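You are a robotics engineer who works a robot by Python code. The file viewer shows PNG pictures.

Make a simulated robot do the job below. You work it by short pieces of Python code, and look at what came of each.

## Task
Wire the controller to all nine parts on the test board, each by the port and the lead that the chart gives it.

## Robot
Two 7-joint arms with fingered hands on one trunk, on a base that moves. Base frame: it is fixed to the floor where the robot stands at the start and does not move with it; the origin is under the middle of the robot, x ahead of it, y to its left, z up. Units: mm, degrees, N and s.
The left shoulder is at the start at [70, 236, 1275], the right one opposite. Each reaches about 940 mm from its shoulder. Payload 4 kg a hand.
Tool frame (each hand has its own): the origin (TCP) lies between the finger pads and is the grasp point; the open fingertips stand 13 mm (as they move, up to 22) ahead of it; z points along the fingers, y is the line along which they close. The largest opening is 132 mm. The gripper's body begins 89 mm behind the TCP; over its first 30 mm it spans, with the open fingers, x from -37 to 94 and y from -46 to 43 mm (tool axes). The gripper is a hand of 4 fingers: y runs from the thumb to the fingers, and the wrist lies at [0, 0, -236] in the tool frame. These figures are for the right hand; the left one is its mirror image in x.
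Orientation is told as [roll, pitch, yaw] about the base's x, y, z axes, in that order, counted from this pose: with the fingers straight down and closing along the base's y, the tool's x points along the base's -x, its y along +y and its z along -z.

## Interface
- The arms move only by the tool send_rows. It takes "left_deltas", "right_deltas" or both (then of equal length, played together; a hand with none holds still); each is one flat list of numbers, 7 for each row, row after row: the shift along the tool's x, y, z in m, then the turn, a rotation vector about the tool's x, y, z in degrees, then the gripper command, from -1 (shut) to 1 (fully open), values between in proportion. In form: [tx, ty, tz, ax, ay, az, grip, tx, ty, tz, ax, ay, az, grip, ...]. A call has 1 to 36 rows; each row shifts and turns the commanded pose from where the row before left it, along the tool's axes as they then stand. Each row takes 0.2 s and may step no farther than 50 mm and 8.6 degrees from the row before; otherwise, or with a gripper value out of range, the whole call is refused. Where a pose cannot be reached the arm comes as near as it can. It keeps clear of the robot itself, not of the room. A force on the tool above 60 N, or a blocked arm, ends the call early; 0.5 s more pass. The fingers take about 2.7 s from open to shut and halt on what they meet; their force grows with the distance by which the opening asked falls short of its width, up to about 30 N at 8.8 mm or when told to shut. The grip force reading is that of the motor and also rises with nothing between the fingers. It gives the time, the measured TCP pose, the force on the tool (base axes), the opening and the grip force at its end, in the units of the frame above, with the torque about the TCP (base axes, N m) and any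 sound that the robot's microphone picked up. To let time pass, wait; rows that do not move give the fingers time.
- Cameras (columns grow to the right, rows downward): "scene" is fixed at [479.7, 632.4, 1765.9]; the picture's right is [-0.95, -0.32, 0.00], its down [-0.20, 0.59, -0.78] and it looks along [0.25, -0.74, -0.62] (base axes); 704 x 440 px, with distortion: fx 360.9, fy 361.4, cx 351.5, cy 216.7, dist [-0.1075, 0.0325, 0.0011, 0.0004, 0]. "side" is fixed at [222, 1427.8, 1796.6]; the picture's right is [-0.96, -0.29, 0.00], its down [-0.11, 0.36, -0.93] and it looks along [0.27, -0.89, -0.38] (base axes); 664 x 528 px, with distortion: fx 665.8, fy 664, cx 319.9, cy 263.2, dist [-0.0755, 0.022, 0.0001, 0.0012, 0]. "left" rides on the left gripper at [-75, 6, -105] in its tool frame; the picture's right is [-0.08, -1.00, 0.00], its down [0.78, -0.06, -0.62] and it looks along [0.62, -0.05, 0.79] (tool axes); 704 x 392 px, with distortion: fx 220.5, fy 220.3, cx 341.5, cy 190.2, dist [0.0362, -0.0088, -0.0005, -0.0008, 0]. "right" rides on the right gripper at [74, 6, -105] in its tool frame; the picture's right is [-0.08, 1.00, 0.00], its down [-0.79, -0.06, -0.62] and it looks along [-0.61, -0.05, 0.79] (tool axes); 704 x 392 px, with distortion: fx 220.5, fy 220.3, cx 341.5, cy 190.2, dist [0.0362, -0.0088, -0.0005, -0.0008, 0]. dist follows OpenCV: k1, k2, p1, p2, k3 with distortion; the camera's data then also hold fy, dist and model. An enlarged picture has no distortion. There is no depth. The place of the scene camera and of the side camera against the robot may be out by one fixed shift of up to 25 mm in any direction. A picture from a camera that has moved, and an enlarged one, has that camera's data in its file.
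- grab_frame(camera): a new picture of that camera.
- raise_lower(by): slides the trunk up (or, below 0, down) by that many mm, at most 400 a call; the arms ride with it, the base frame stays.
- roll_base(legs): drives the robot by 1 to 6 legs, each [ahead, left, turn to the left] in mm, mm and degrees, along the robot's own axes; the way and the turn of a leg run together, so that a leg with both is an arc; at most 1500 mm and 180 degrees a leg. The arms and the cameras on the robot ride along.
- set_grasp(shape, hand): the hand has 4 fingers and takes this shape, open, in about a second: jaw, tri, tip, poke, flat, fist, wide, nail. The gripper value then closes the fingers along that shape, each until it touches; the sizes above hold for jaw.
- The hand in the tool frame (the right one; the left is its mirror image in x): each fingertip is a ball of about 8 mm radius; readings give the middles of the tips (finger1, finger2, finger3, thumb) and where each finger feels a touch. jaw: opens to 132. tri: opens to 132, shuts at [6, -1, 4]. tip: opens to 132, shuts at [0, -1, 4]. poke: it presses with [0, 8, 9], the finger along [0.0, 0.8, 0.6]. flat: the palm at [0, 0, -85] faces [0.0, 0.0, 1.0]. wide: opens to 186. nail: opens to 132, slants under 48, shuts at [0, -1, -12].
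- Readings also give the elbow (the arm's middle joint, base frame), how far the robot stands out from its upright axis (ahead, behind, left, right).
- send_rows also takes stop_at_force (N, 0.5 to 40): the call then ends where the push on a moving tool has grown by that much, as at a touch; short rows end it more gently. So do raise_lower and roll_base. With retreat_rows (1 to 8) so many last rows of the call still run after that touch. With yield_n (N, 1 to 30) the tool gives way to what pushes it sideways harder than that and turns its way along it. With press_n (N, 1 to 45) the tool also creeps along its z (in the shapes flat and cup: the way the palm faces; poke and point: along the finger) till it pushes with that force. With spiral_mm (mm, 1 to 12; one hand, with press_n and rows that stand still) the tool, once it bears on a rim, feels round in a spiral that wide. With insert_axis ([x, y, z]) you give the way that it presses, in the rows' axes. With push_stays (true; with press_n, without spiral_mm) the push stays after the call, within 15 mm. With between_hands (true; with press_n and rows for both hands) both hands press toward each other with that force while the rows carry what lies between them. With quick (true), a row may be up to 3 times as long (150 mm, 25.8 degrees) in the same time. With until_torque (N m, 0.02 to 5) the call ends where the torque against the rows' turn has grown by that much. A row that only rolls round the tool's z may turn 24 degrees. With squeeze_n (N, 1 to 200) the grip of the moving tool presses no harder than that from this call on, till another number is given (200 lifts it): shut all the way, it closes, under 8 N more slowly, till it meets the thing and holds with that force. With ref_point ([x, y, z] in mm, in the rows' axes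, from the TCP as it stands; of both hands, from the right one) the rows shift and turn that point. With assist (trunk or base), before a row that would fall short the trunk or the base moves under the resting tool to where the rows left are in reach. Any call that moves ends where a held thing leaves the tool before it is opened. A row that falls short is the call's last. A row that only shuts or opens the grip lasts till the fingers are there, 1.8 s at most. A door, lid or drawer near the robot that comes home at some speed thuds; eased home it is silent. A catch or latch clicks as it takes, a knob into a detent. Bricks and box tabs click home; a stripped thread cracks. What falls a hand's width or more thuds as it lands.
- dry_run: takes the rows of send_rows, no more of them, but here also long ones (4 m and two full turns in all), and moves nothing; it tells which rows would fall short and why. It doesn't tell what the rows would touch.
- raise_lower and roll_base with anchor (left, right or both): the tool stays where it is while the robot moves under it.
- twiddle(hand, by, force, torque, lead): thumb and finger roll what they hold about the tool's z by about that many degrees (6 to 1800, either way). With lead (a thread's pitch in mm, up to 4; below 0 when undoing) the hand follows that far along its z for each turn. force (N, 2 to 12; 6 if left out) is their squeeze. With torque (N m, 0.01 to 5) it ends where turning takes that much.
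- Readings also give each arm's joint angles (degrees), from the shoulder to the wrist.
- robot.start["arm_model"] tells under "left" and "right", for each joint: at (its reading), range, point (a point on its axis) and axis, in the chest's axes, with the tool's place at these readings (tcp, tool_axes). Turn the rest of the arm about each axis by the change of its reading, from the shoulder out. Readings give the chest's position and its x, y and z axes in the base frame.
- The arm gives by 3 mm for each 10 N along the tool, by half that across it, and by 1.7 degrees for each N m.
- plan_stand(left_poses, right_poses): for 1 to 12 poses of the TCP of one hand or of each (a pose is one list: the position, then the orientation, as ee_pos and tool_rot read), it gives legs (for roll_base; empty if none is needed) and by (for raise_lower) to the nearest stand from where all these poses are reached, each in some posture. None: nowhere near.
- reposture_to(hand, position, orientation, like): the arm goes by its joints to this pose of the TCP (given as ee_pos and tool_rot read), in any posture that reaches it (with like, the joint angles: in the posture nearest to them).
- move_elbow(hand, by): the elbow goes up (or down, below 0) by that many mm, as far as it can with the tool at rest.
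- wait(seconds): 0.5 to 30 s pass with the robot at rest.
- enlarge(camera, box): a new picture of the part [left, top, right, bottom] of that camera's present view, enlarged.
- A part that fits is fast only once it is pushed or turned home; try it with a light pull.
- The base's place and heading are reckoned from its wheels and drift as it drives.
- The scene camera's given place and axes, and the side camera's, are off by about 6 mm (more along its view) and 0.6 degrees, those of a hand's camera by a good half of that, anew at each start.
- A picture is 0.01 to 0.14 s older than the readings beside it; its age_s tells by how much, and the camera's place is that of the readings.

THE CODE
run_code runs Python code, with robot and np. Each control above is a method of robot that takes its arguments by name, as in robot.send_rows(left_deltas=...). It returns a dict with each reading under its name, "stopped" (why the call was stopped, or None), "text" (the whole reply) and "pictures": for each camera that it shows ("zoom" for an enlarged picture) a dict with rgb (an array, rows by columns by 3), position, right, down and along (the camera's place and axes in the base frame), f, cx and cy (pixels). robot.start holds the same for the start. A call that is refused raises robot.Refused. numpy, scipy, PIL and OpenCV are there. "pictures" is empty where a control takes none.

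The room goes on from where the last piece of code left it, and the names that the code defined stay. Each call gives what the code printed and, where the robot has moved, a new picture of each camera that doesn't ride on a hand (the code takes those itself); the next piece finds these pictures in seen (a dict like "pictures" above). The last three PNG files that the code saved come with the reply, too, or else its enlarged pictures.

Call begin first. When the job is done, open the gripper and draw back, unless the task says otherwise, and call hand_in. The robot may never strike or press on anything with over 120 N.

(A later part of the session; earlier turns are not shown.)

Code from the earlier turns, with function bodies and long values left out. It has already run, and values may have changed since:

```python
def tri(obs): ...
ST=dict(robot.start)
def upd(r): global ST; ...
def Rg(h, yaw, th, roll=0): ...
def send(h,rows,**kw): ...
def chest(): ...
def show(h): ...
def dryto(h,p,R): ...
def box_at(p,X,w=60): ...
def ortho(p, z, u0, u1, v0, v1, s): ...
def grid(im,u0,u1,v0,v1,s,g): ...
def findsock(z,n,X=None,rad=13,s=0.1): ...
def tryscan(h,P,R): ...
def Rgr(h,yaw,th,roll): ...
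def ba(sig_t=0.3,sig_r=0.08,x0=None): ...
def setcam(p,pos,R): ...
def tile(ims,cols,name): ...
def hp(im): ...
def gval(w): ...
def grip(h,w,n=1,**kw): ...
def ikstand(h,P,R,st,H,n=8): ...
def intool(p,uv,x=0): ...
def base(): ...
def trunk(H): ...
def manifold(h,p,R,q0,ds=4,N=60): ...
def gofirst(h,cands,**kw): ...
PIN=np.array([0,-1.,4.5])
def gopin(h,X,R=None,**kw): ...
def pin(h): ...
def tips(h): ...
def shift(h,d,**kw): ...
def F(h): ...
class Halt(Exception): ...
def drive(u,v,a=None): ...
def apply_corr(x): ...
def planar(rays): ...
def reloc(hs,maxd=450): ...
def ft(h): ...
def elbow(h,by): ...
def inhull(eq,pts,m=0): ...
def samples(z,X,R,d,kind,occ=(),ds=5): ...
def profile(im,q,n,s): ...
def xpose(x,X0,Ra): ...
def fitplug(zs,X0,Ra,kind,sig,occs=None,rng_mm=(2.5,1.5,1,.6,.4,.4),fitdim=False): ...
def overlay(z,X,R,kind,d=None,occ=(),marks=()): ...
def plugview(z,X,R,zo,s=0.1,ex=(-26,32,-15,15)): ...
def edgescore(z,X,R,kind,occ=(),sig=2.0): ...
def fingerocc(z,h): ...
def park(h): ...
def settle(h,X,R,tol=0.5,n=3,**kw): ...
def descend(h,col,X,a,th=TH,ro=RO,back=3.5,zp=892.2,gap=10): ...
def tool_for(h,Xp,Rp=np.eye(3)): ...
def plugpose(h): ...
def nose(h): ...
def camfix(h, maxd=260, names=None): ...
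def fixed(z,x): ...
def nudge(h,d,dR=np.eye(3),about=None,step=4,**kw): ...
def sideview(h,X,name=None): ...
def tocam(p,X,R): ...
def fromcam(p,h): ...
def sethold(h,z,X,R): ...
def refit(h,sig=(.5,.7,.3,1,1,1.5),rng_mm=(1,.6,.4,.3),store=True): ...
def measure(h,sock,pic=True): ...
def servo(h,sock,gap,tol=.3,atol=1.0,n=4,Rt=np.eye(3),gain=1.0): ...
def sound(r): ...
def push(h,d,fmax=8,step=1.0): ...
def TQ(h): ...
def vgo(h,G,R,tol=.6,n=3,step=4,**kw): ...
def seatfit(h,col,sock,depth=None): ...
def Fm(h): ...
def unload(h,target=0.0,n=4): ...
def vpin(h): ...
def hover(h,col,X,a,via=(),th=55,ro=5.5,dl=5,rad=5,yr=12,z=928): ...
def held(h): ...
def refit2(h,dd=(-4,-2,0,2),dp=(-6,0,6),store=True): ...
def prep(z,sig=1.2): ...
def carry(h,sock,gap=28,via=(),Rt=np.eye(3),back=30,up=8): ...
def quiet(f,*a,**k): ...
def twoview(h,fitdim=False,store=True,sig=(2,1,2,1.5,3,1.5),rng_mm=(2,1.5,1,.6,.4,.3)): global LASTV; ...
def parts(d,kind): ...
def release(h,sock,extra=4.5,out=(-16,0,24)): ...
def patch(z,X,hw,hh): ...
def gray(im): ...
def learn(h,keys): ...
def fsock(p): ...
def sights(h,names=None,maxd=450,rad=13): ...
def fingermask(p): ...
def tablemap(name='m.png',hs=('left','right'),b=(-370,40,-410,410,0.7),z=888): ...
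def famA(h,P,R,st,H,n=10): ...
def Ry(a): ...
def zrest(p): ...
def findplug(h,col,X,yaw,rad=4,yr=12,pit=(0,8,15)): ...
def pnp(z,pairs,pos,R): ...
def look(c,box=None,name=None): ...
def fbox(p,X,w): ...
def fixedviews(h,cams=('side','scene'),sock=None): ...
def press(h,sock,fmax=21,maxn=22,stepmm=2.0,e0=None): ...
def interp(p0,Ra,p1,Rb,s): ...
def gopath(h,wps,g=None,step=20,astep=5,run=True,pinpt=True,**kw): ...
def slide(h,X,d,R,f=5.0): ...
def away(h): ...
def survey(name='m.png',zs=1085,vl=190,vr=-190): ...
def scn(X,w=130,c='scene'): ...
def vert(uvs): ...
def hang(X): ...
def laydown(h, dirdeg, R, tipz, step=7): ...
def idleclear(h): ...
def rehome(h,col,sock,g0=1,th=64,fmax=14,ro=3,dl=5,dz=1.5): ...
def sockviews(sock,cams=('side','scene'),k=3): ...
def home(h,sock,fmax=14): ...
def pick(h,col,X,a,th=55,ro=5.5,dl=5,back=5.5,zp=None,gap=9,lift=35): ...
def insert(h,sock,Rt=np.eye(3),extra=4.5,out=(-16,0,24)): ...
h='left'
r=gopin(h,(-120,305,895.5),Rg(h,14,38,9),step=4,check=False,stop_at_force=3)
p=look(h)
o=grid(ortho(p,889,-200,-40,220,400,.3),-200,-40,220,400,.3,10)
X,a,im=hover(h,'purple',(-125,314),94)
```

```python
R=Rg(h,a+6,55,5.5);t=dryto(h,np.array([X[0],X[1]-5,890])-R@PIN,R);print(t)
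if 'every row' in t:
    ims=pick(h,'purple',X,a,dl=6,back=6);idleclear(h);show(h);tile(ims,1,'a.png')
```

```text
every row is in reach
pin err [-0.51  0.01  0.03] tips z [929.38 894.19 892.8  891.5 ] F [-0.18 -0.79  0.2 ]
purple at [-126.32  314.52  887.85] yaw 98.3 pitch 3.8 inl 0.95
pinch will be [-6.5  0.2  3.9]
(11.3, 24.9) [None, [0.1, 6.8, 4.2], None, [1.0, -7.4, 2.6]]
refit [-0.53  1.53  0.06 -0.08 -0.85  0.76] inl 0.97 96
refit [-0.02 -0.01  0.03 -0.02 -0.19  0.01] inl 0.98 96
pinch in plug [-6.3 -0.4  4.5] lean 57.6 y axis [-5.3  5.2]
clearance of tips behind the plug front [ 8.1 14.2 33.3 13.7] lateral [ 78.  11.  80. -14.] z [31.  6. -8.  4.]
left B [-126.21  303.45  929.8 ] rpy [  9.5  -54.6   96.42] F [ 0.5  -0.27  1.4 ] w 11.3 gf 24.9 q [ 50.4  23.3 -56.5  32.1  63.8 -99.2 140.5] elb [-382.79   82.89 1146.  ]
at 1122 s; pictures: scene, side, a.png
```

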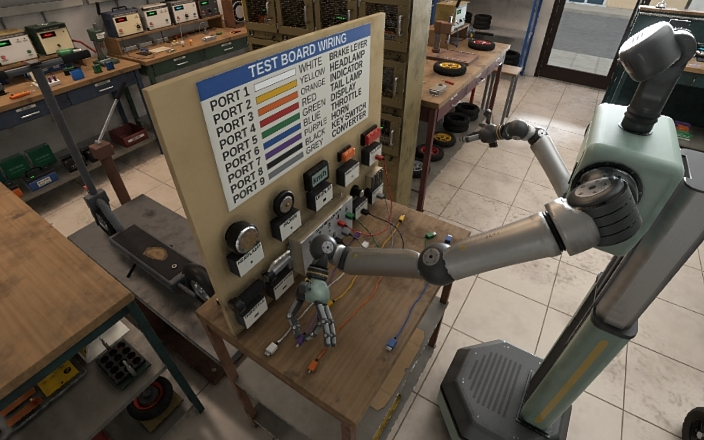

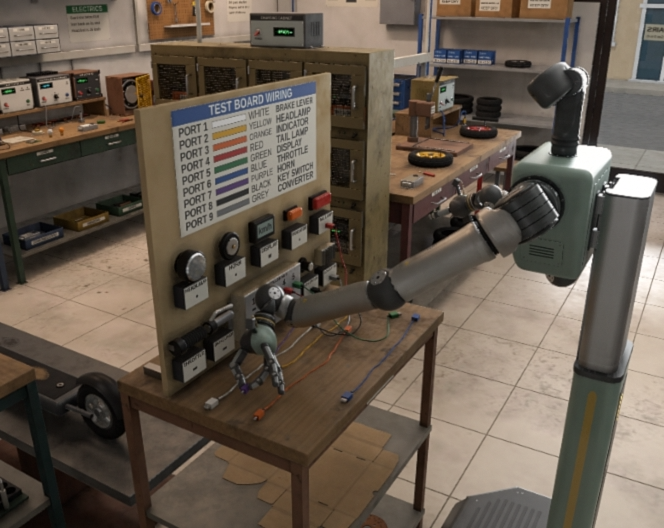

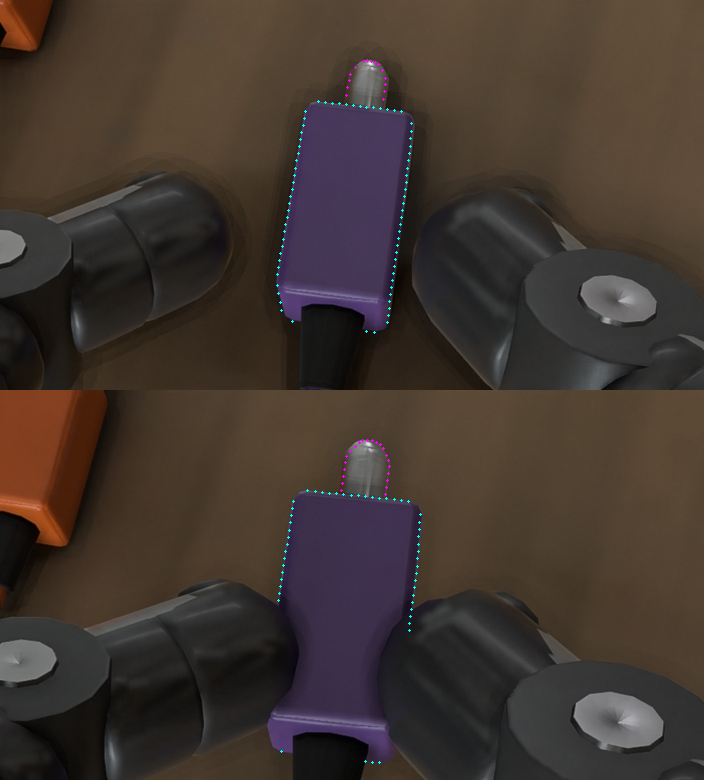

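```python
gopath(h,[((-130,380,950),Rg(h,85,60,5)),((-150,450,1030),Rg(h,60,68,3)),((-160,450,1130),Rg(h,45,80,0))],step=10,astep=4)
def anch(h,u=None,v=None,H=None):
    if H is not None and H>chest()[0][2]+5: upd(robot.raise_lower(by=float(H-chest()[0][2]),anchor=h))
    if u is not None and u<base()[0]-5: r=upd(robot.roll_base(legs=[[float(u-base()[0]),0,0]],anchor=h))
    if v is not None and abs(v-base()[1])>5: r=upd(robot.roll_base(legs=[[0,float(v-base()[1]),0]],anchor=h))
    if u is not None and u>base()[0]+15: r=upd(robot.roll_base(legs=[[float(u-base()[0]),0,0]],anchor=h))
    if H is not None and H<chest()[0][2]-5: upd(robot.raise_lower(by=float(H-chest()[0][2]),anchor=h))
    print('base',base(),'H',chest()[0][2]);show(h)
anch(h,-860,-100,1440)
tile([scn((-100,100,920),110),scn((-100,100,950),150,'side')],1,'a.png')
```

```text
base [-855.31  -95.95   -0.48] H 1442.1999999999998
left B [-164.59  445.1  1132.  ] rpy [ -0.   -80.2   45.02] F [ 0.29  0.09 -0.1 ] w 11.3 gf 25.1 q [ 16.7  28.1 -18.7  84.7  51.  -37.1 107.1] elb [-669.46  297.47 1150.9 ]
at 1138 s; pictures: scene, side, a.png
```

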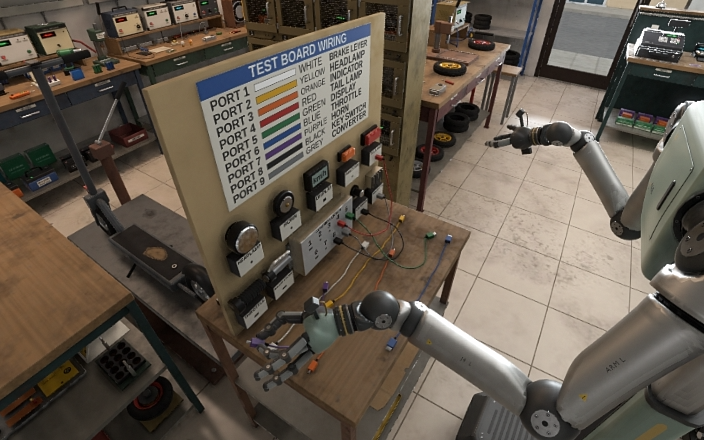

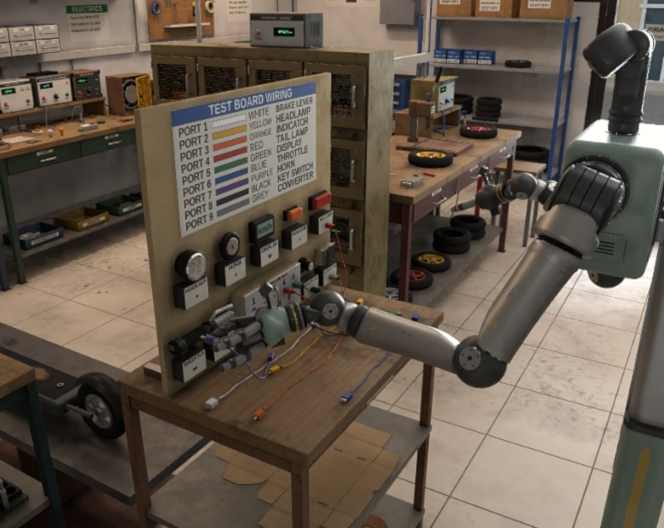

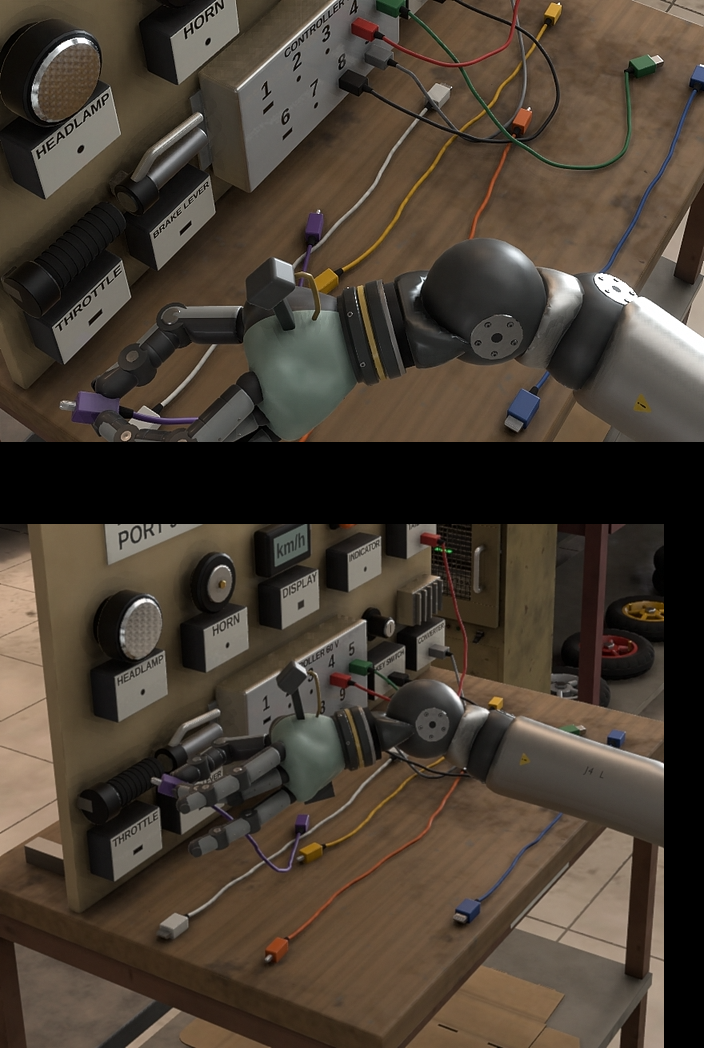

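```python
Rh=Rg(h,15,102,0)
gopath(h,[((-125,320,1240),Rg(h,25,92,0)),((-100,200,1330),Rg(h,15,100,0)),((-85,150,1415),Rh),((-236,262,1410),Rh),((-236,262,1384),Rh)],step=13,astep=4);upd(robot.wait(seconds=3));show(h)
ps=hang((-260,255,915));tile([p['rgb'] for p in ps],1,'a.png')
```

```text
left B [-241.31  265.   1381.7 ] rpy [ 179.3   -78.   -164.58] F [-1.37  0.74 -0.2 ] w 11.3 gf 25.5 q [  6.6  42.3 -19.4 131.2  45.1 -37.9 101. ] elb [-729.1   368.41 1183.5 ]
at 1154 s; pictures: scene, side, a.png
```

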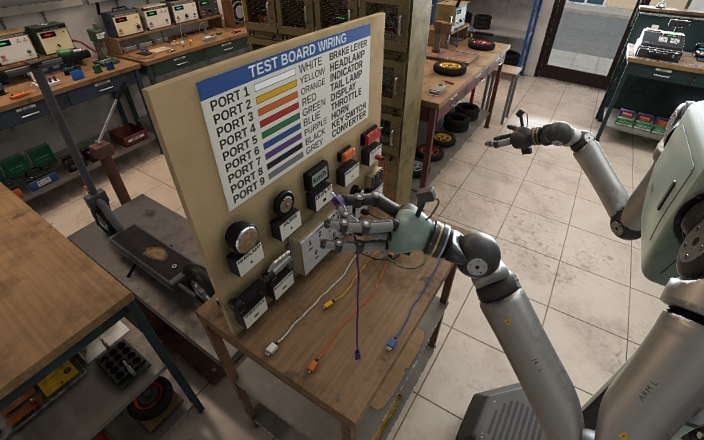

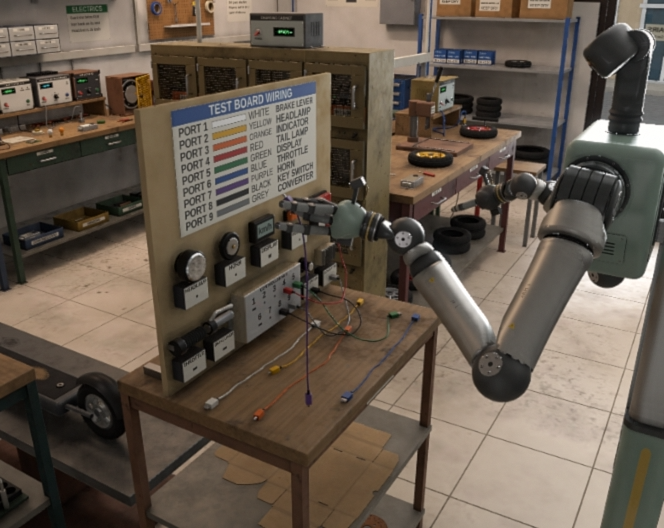

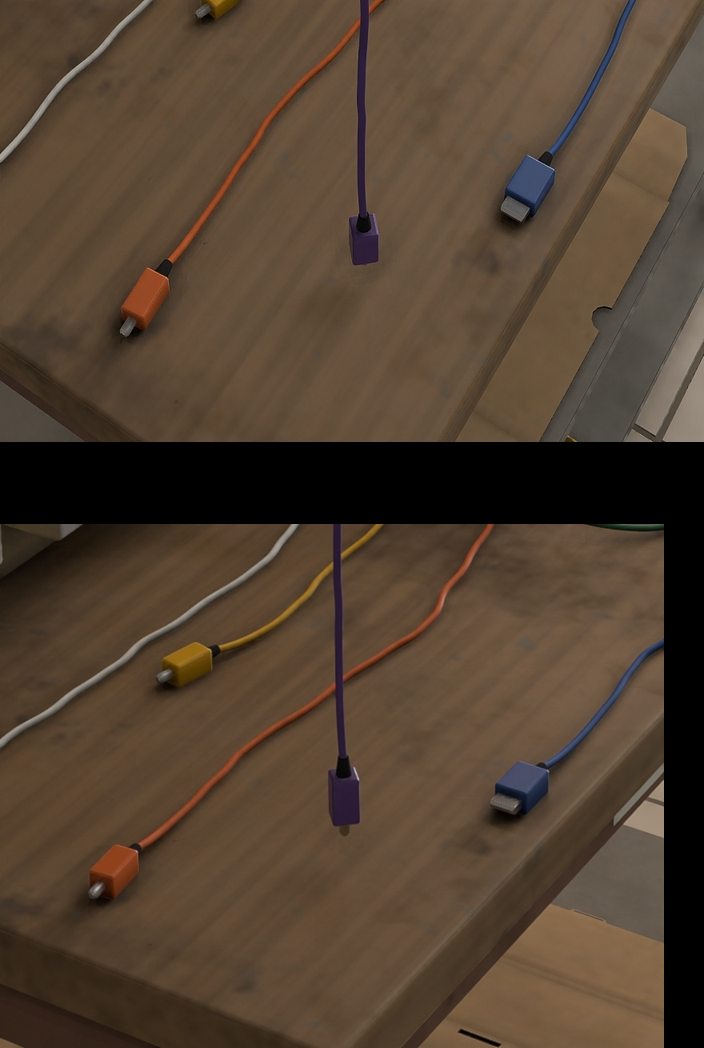

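```python
Xh,_=tri([(ps[0],(364,239)),(ps[1],(344,796-524))]);print(Xh,pin(h))
laydown(h,-90,Rh,Xh[2]-23)
gopath(h,[((-225,30,1190),Rg(h,8,84,0)),((-170,10,1060),Rg(h,6,62,3))],step=12,astep=4)
anch(h,-750,-60,1370);upd(robot.wait(seconds=.5));show('right');reloc([h])
carry(h,'p7',35)
refit(h,sig=(1,1,1,2,3,2),rng_mm=(1.5,1,.6,.4,.3));im=refit(h);held(h);idleclear(h)
tile([im]+fixedviews(h,sock='p7')+[scn((-200,120,920),110)],2,'a.png')
```

```text
[-272.74  264.63  917.59] [-236.8   265.15 1382.63]
base [-745.77  -60.53   -0.08] H 1372.7999999999997
left B [-176.5     9.34 1061.5 ] rpy [  6.8  -61.7   -0.08] F [ 1.1  -0.19 -0.7 ] w 11.3 gf 24.6 q [  6.8  -3.9 -47.1 116.2  78.3 -44.1  49.2] elb [-615.29  129.35 1031.4 ]
right B [-203.31 -548.15 1088.  ] rpy [ -0.5   62.1  164.42] F [ 0.42  0.34 -0.2 ] w 39.7 gf 0.0 q [ -4.2  11.5  40.4 124.1 -50.1 -52.6 132.3] elb [-680.91 -382.38 1037.1 ]
reloc 19 [-2.99  1.54 -0.05] 1.08
left B [-69.47  23.63 960.  ] rpy [  9.8  -57.5   -3.33] F [-0.97  0.44 -0.4 ] w 11.3 gf 24.4 q [ 12.9  -4.5 -33.   89.3  46.9 -43.2  75.9] elb [-579.61  129.96 1041.3 ]
refit [ 0.01  0.14  0.02 -0.37 -1.69  0.43] inl 0.98 95
refit [ 0.01 -0.02  0.   -0.01 -0.06  0.03] inl 0.96 95
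pinch in plug [-6.2 -0.5  4.7] lean 56.0 y axis [-4.5  5.9]
clearance of tips behind the plug front [ 5.2 12.7 31.5 12.2] lateral [ 79.  12.  81. -13.] z [32.  7. -6.  4.]
at 1176 s; pictures: scene, side, a.png
```

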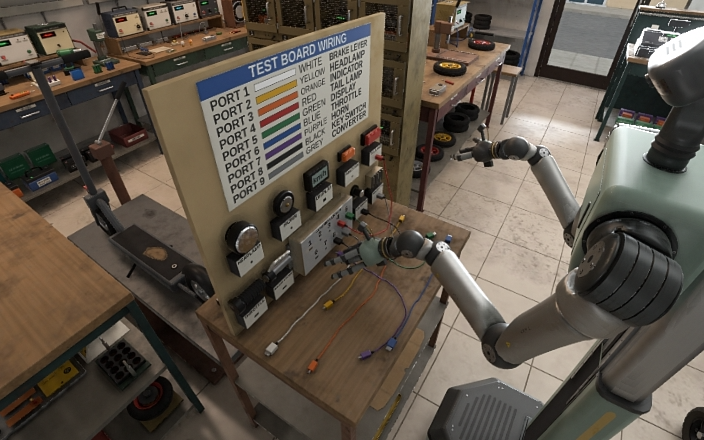

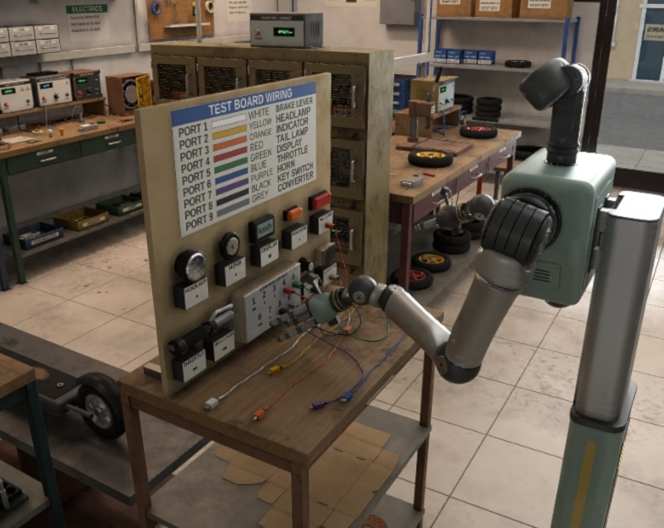

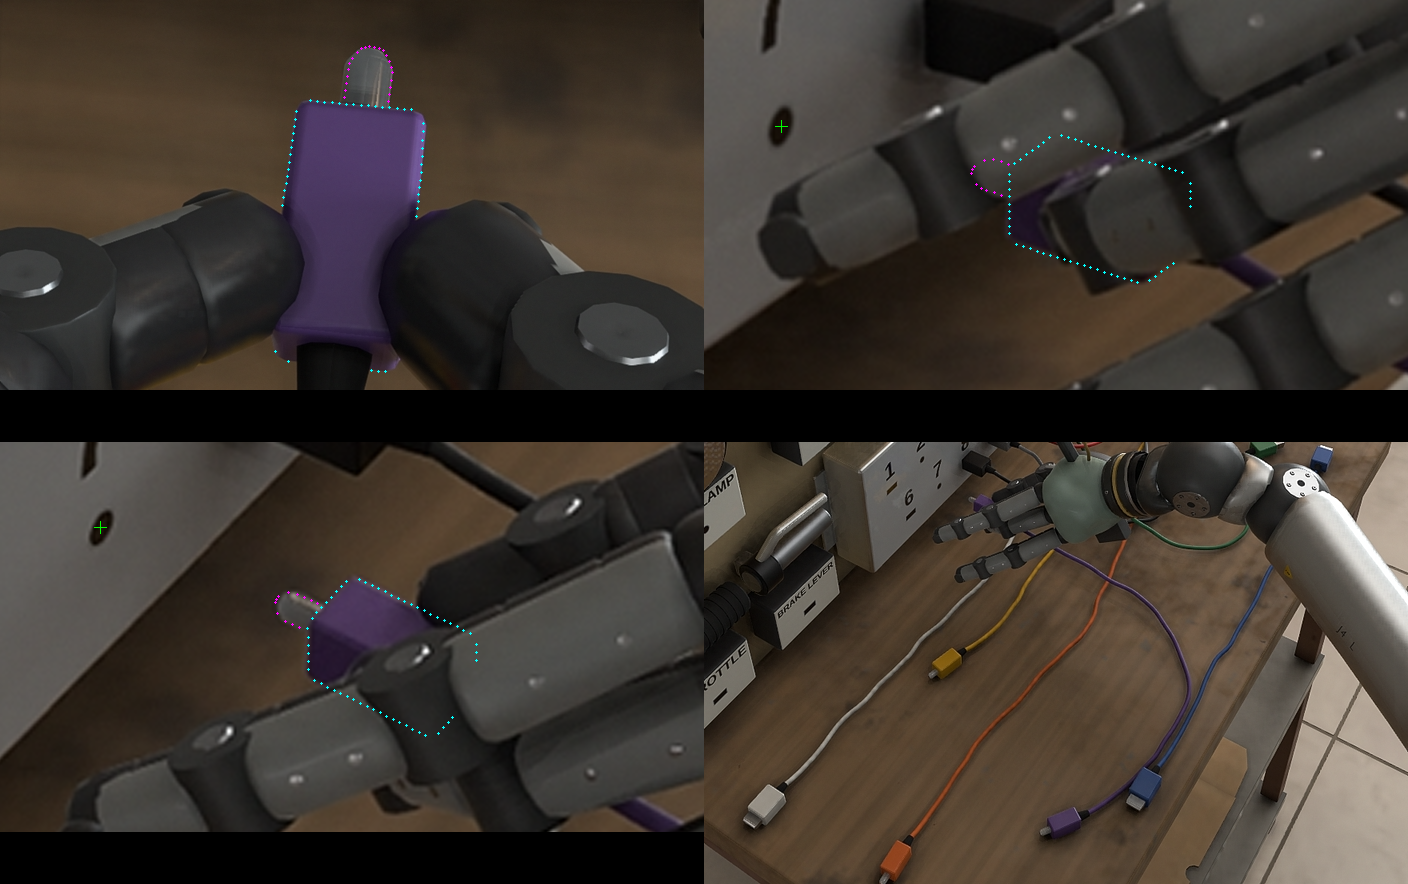

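```python
insert(h,'p7')
```

```text
tip [-36.61  -0.91   1.36] rpy [-0.3 -1.8  0.4] F [-1.   0.4 -0.4] fix [-0.5 -0.1  0.5] 6
 tip [-11.51   0.12   0.13] rpy [-0.1  0.1  0.2] F [-0.4 -0.3  0. ] fix [-1.5  0.4  0.5] 10
 tip [-11.51   0.12   0.13] rpy [-0.1  0.1  0.2] F [-0.4 -0.3  0. ] fix [-1.5  0.4  0.5] 10
 tip [-5.83  0.57 -0.26] rpy [-0.1  0.1  0.1] F [ 0.5 -0.2 -0.3] fix [-0.5 -0.2 -0.4] 10
 tip [-3.38 -0.27  0.62] rpy [-0.1  0.1  0.1] F [-0.7 -0.1  0.7] fix [ 0.3 -0.8  1. ] 10
 tip [-2.84 -0.44 -0.35] rpy [-0.1  0.1  0.1] F [ 0.4 -0.5  0.7] fix [-1.2  0.1 -0.1] 10
 0 d -1.4/10 v -0.1 z -0.3 F [-0.   0.1 -0.2] Tz 0.01  
 1 d 0.6/10 v 0.1 z 0.1 F [ 1.3 -1.  -0.5] Tz -0.05  
 2 d 2.1/10 v 0.3 z 0.3 F [-2.  -1.1 -0.2] Tz -0.03  
 3 d 3.0/10 v 0.0 z 0.4 F [-3.2 -0.8 -0.3] Tz -0.01  
 4 d 4.5/10 v -0.0 z 0.2 F [-5.2 -0.2  0.3] Tz 0.0  
 5 d 5.4/10 v -0.0 z -0.1 F [-7.9 -1.3  1.2] Tz -0.04  
 6 d 6.6/10 v -0.2 z -0.1 F [-10.9  -0.    1. ] Tz 0.02  
 7 d 9.9/10 v -0.2 z -0.7 F [-9.4  0.4  1. ] Tz -0.01 ['heard: snap'] 
 pull [ 3.8  0.5 -0.8] depth 8.9
  home d 10.7 [-8.8  1.5  2. ]  
  home d 11.0 [-11.7   1.3   1.4]  
  home d 11.3 [-16.1   0.1   1.6]  
 open (18.2, 0.1) [-0.  -0.6  0.9]
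 gap purple p7 -0.1
SNAP True
at 1209 s; pictures: scene, side, a.png
```

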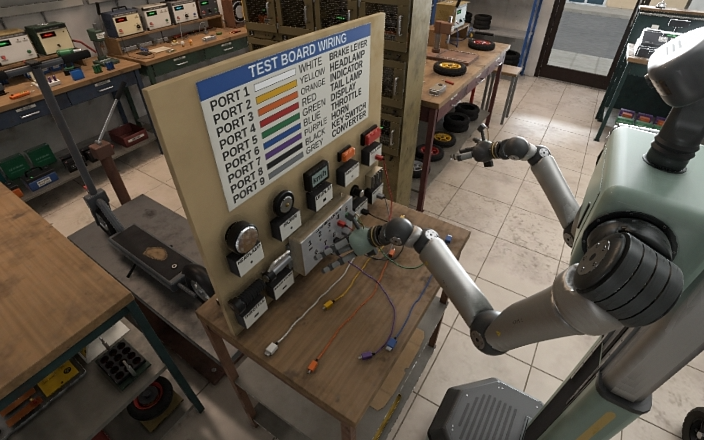

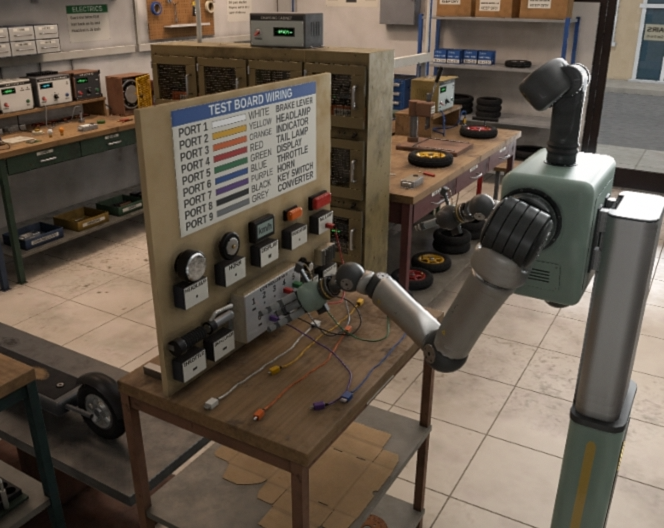

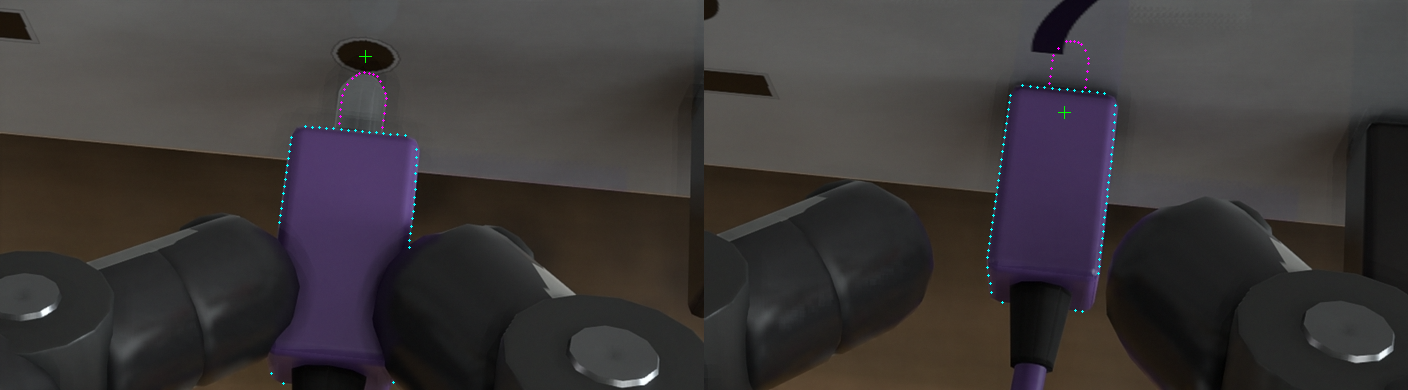

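```python
away(h);grip(h,38,1)
gopath(h,[((-170,420,1060),Rg(h,25,58,3))],step=30,astep=6)
drive(-725,-300,0);trunk(1345);upd(robot.wait(seconds=.5));reloc([h]);print(base());show('right')
for aa in (100,):
    R=Rg(h,aa,55,5.5);print(famA(h,np.array([-184,336,892])-R@PIN,R,base(),1345))
gopath(h,[((-200,290,1000),Rg(h,60,58,5))],step=30,astep=6);show(h)
elbow(h,70)
X,a,im=hover(h,'orange',(-184,341),94);show(h)
R=Rg(h,a+6,55,5.5);print(dryto(h,np.array([X[0],X[1]-5,890])-R@PIN,R))
tile([im,scn((-200,250,900),100)],1,'a.png')
```

```text
base [-729.57 -302.11   -0.43]
reloc 15 [-1.98 -0.72  0.2 ] 0.21
[-730.53 -305.26   -0.23]
right B [-183.04 -787.86 1063.6 ] rpy [ -0.4   62.1  164.67] F [-0.08 -0.44  0.1 ] w 39.7 gf 0.1 q [ -4.2  11.5  40.3 124.  -50.  -52.6 132.3] elb [-658.69 -623.51 1010.6 ]
[(23, [44, 39, -38, 47, -52, -92, -120])]
left B [-202.9   285.66 1001.5 ] rpy [  9.4  -57.7   51.97] F [-0.3 -0.4  0. ] w 37.4 gf 0.0 q [  7.8  26.5  -7.3 102.8  82.9 -62.4  69.5] elb [-584.12   88.25 1036.2 ]
elbow left [-587.13   90.26 1041.2 ] [  7.9  27.7  -8.8 102.5  83.6 -63.3  70.7] 
orange at [-186.32  342.45  887.52] yaw 95.5 pitch 2.8 inl 0.94
left B [-183.82  337.85  929.6 ] rpy [  9.3  -54.6   91.17] F [-0.19 -0.06 -0.9 ] w 37.4 gf 0.0 q [ 45.8   5.9  24.   43.1  81.7 -21.8  83.9] elb [-390.62  -18.49 1127.6 ]
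every row is in reach
at 1225 s; pictures: scene, side, a.png
```

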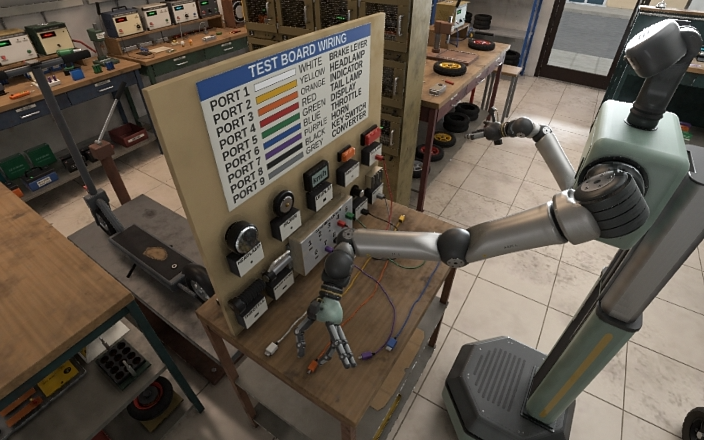

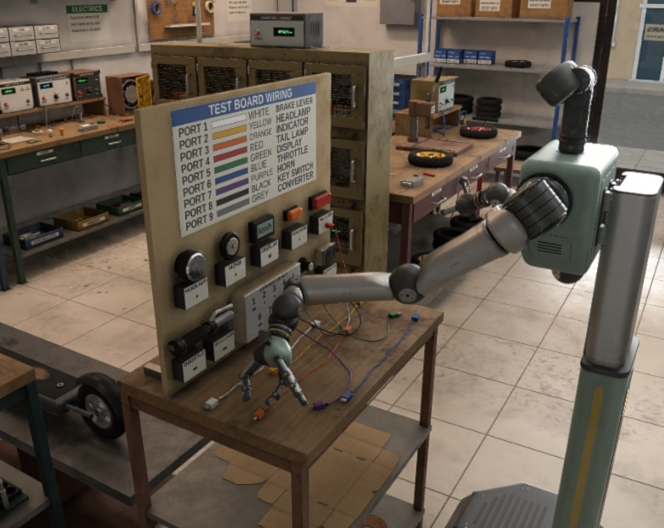

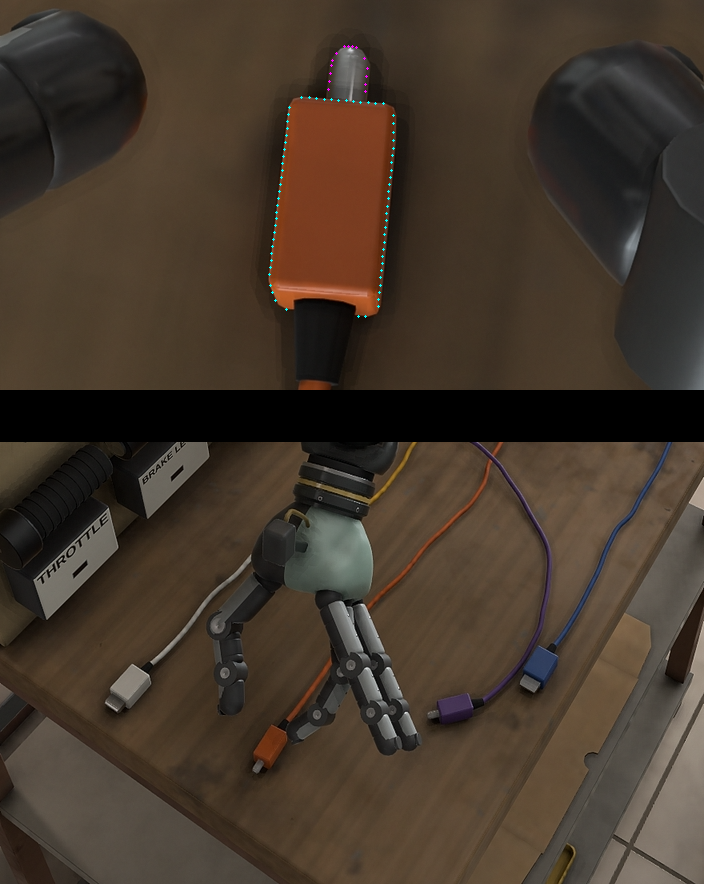

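```python
elbow(h,40)
ims=pick(h,'orange',X,a,dl=6,back=6);idleclear(h)
gopath(h,[((-170,430,945),Rg(h,85,60,5)),((-150,545,965),Rg(h,62,66,4))],step=9,astep=4);upd(robot.wait(seconds=.5));show(h)
tile(ims+[scn((-170,30,900),100),scn((-170,30,920),120,'side')],2,'a.png')
```

```text
elbow left [-358.81  -73.43 1166.2 ] [56.9 -6.3 65.9 54.7 62.1 13.3 62.1] 
STOPPED stopped in row 1 (left hand): the force on the tool changed by as much as was asked; the commanded pose now lies on the row's line, as far along as the tool got
pin err [ 0.08 -0.43  0.33] tips z [928.4  891.67 891.52 889.85] F [-0.07 -0.12  0.5 ]
orange at [-185.75  342.39  887.38] yaw 95.5 pitch 2.6 inl 0.99
pinch will be [-6.5  0.5  3.4]
(9.9, 11.2) [None, [0.3, 7.1, 3.8], None, [0.1, -6.8, 3.9]]
refit [-0.47  0.01  0.49  0.1  -0.64  1.18] inl 1.0 96
refit [-0.03 -0.01  0.04  0.11 -0.14  0.04] inl 1.0 96
pinch in plug [-5.1 -0.8  4.7] lean 56.9 y axis [-4.9  4.8]
clearance of tips behind the plug front [ 2.7  8.4 30.   8.1] lateral [ 76.  12.  82. -14.] z [29.  5. -8.  4.]
left B [-152.99  540.82  966.2 ] rpy [  9.5  -65.5   53.37] F [0.52 0.37 0.2 ] w 9.9 gf 11.7 q [ 41.   13.   63.7  58.5  16.2 -18.1  53.3] elb [-429.24   39.6  1105.6 ]
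at 1241 s; pictures: scene, side, a.png
```

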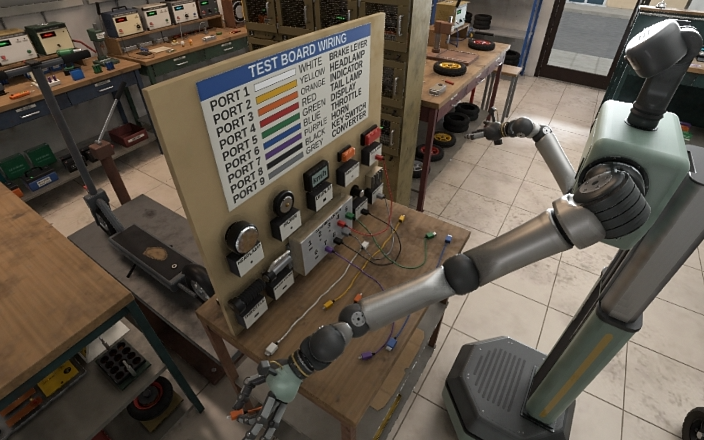

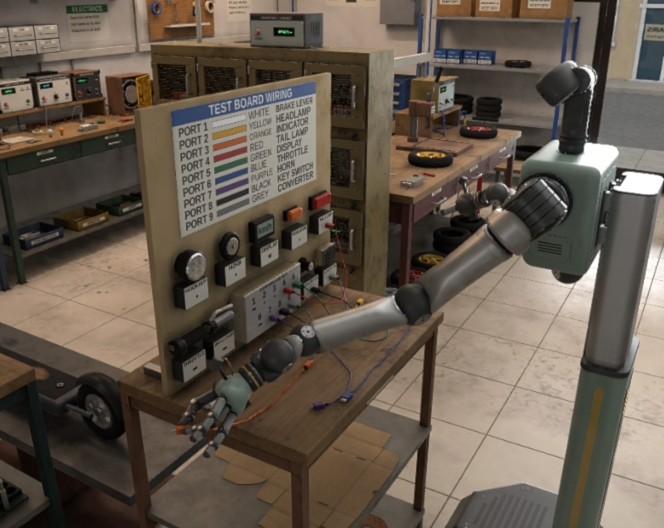

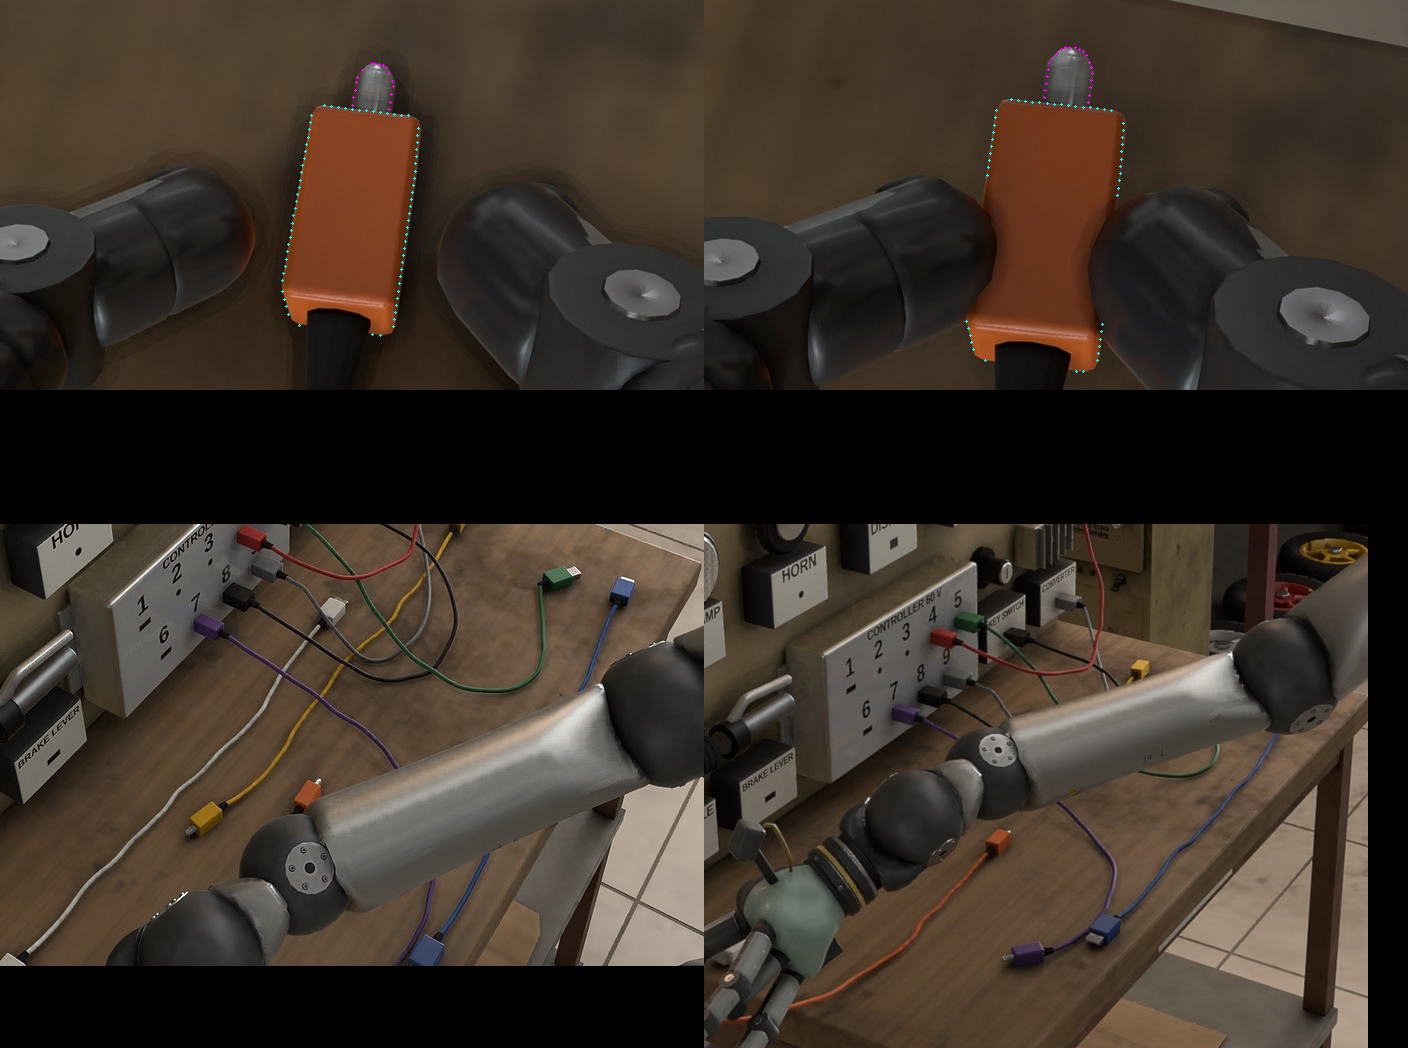

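```python
gopath(h,[((-165,470,1130),Rg(h,45,80,0))],step=12,astep=4)
elbow(h,40)
anch(h,-860,-90,1440)
gopath(h,[((-165,330,1240),Rg(h,25,92,0)),((-160,200,1330),Rg(h,15,100,0)),((-155,140,1415),Rh),((-185,205,1408),Rh),((-185,205,1384),Rh)],step=13,astep=4);upd(robot.wait(seconds=3));show(h)
ps=hang((-215,200,915));tile([p['rgb'] for p in ps],1,'a.png')
```

```text
elbow left [-405.09  -42.11 1106.7 ] [ 45.9  -1.3  78.8  95.7 -17.4 -42.3  51.5] 
base [-854.82 -166.25   -0.43] H 1438.8000000000002
left B [-168.29  467.22 1129.5 ] rpy [ -0.4  -80.2   45.37] F [-0.84  0.37 -0.1 ] w 9.9 gf 11.3 q [ 46.  -15.9  72.7  82.4  -5.9 -16.2  41.1] elb [-534.13    6.12 1208.8 ]
left B [-190.83  206.56 1386.  ] rpy [ 179.    -77.9  -164.13] F [-0.25 -1.23 -1.2 ] w 9.9 gf 10.9 q [ 11.4   4.4   9.  123.1   6.8 -33.   87.4] elb [-689.57  101.73 1105.1 ]
at 1270 s; pictures: scene, side, a.png
```

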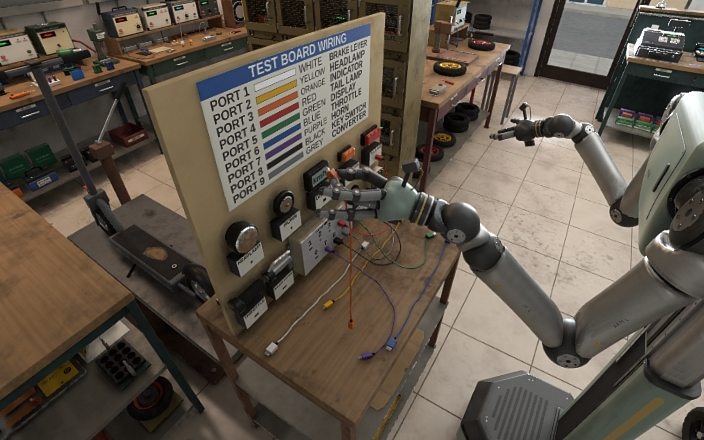

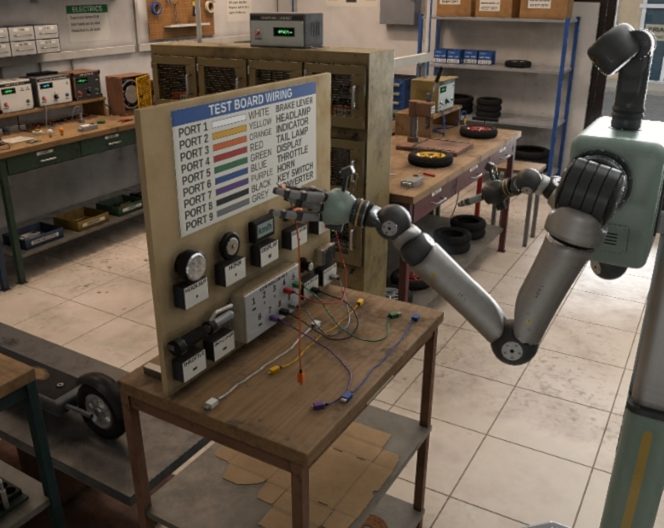

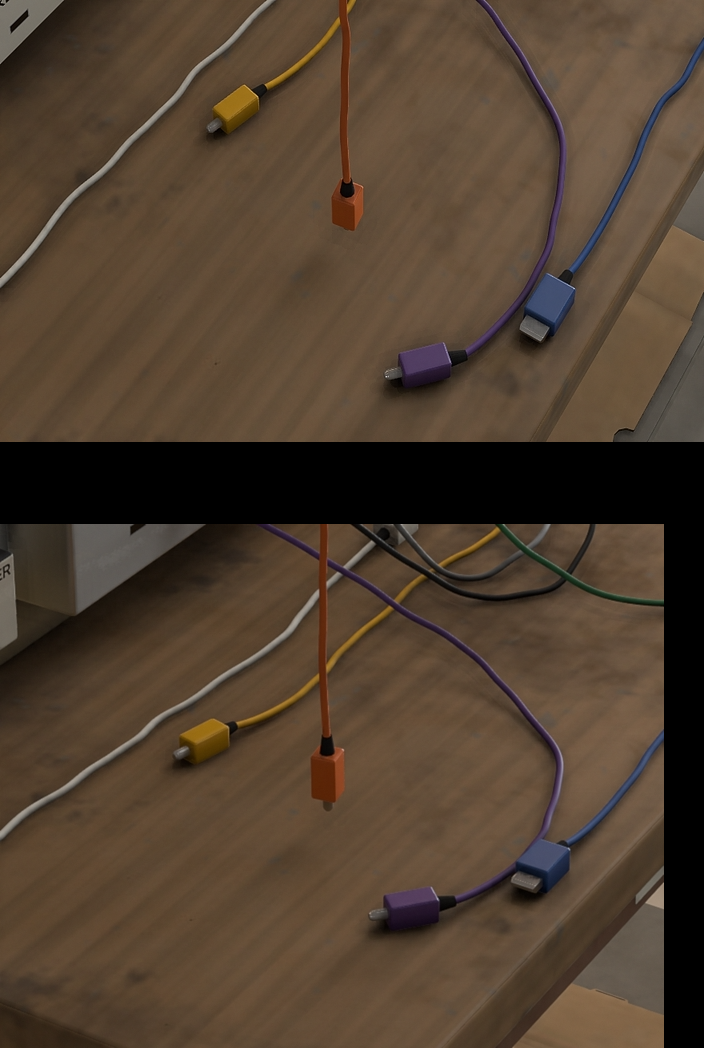

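```python
Xh,_=tri([(ps[0],(347,206)),(ps[1],(327,773-524))]);print(Xh,pin(h))
laydown(h,-85,Rh,Xh[2]-23)
gopath(h,[((-170,-30,1200),Rg(h,8,84,0)),((-150,-20,1090),Rg(h,6,62,3))],step=12,astep=4)
elbow(h,30)
anch(h,-750,-30,1390);upd(robot.wait(seconds=.5));show('right');reloc([h])
carry(h,'p3',35)
refit(h,sig=(1,1,1,2,3,2),rng_mm=(1.5,1,.6,.4,.3));im=refit(h);held(h);idleclear(h)
tile([im]+fixedviews(h,sock='p3')+[scn((-200,120,920),110)],2,'a.png')
```

```text
[-210.99  200.2   921.42] [-186.32  206.73 1386.94]
elbow left [-636.77  152.64 1136.8 ] [ 22.6  16.7 -44.1  98.4  41.7 -57.2  99.7] 
base [-752.74  -26.62   -0.33] H 1414.1000000000001
left B [-153.74  -22.22 1094.  ] rpy [  5.7  -61.5    1.07] F [-0.27 -0.5  -1.4 ] w 9.9 gf 11.1 q [ 18.1  -5.  -57.  101.7  83.9 -47.4  59.9] elb [-556.65  148.62 1094.7 ]
right B [-209.99 -518.39 1131.6 ] rpy [ -0.5   62.1  164.37] F [-0.31  0.32  1.2 ] w 39.7 gf 0.1 q [ -4.1  11.5  40.3 124.3 -50.3 -52.7 132.6] elb [-684.85 -357.35 1077.5 ]
reloc 19 [0.92 3.46 0.02] 0.51
left B [ -65.73   -0.01 1012.6 ] rpy [  8.6  -56.8   -2.11] F [ 0.18 -0.26  0.2 ] w 10.0 gf 10.8 q [ 20.4  -5.6 -43.7  82.6  55.  -47.6  80.6] elb [-540.72  154.87 1099.  ]
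refit [ 0.75 -0.05  0.26 -0.63 -2.51  0.96] inl 0.93 99
refit [-0.    0.    0.01 -0.06 -0.03  0.04] inl 0.94 99
pinch in plug [-5.6 -0.8  4.7] lean 54.8 y axis [-3.7  5.7]
clearance of tips behind the plug front [ 3.4 11.2 32.  11.4] lateral [ 77.  14.  85. -12.] z [30.  5. -5.  4.]
at 1293 s; pictures: scene, side, a.png
```

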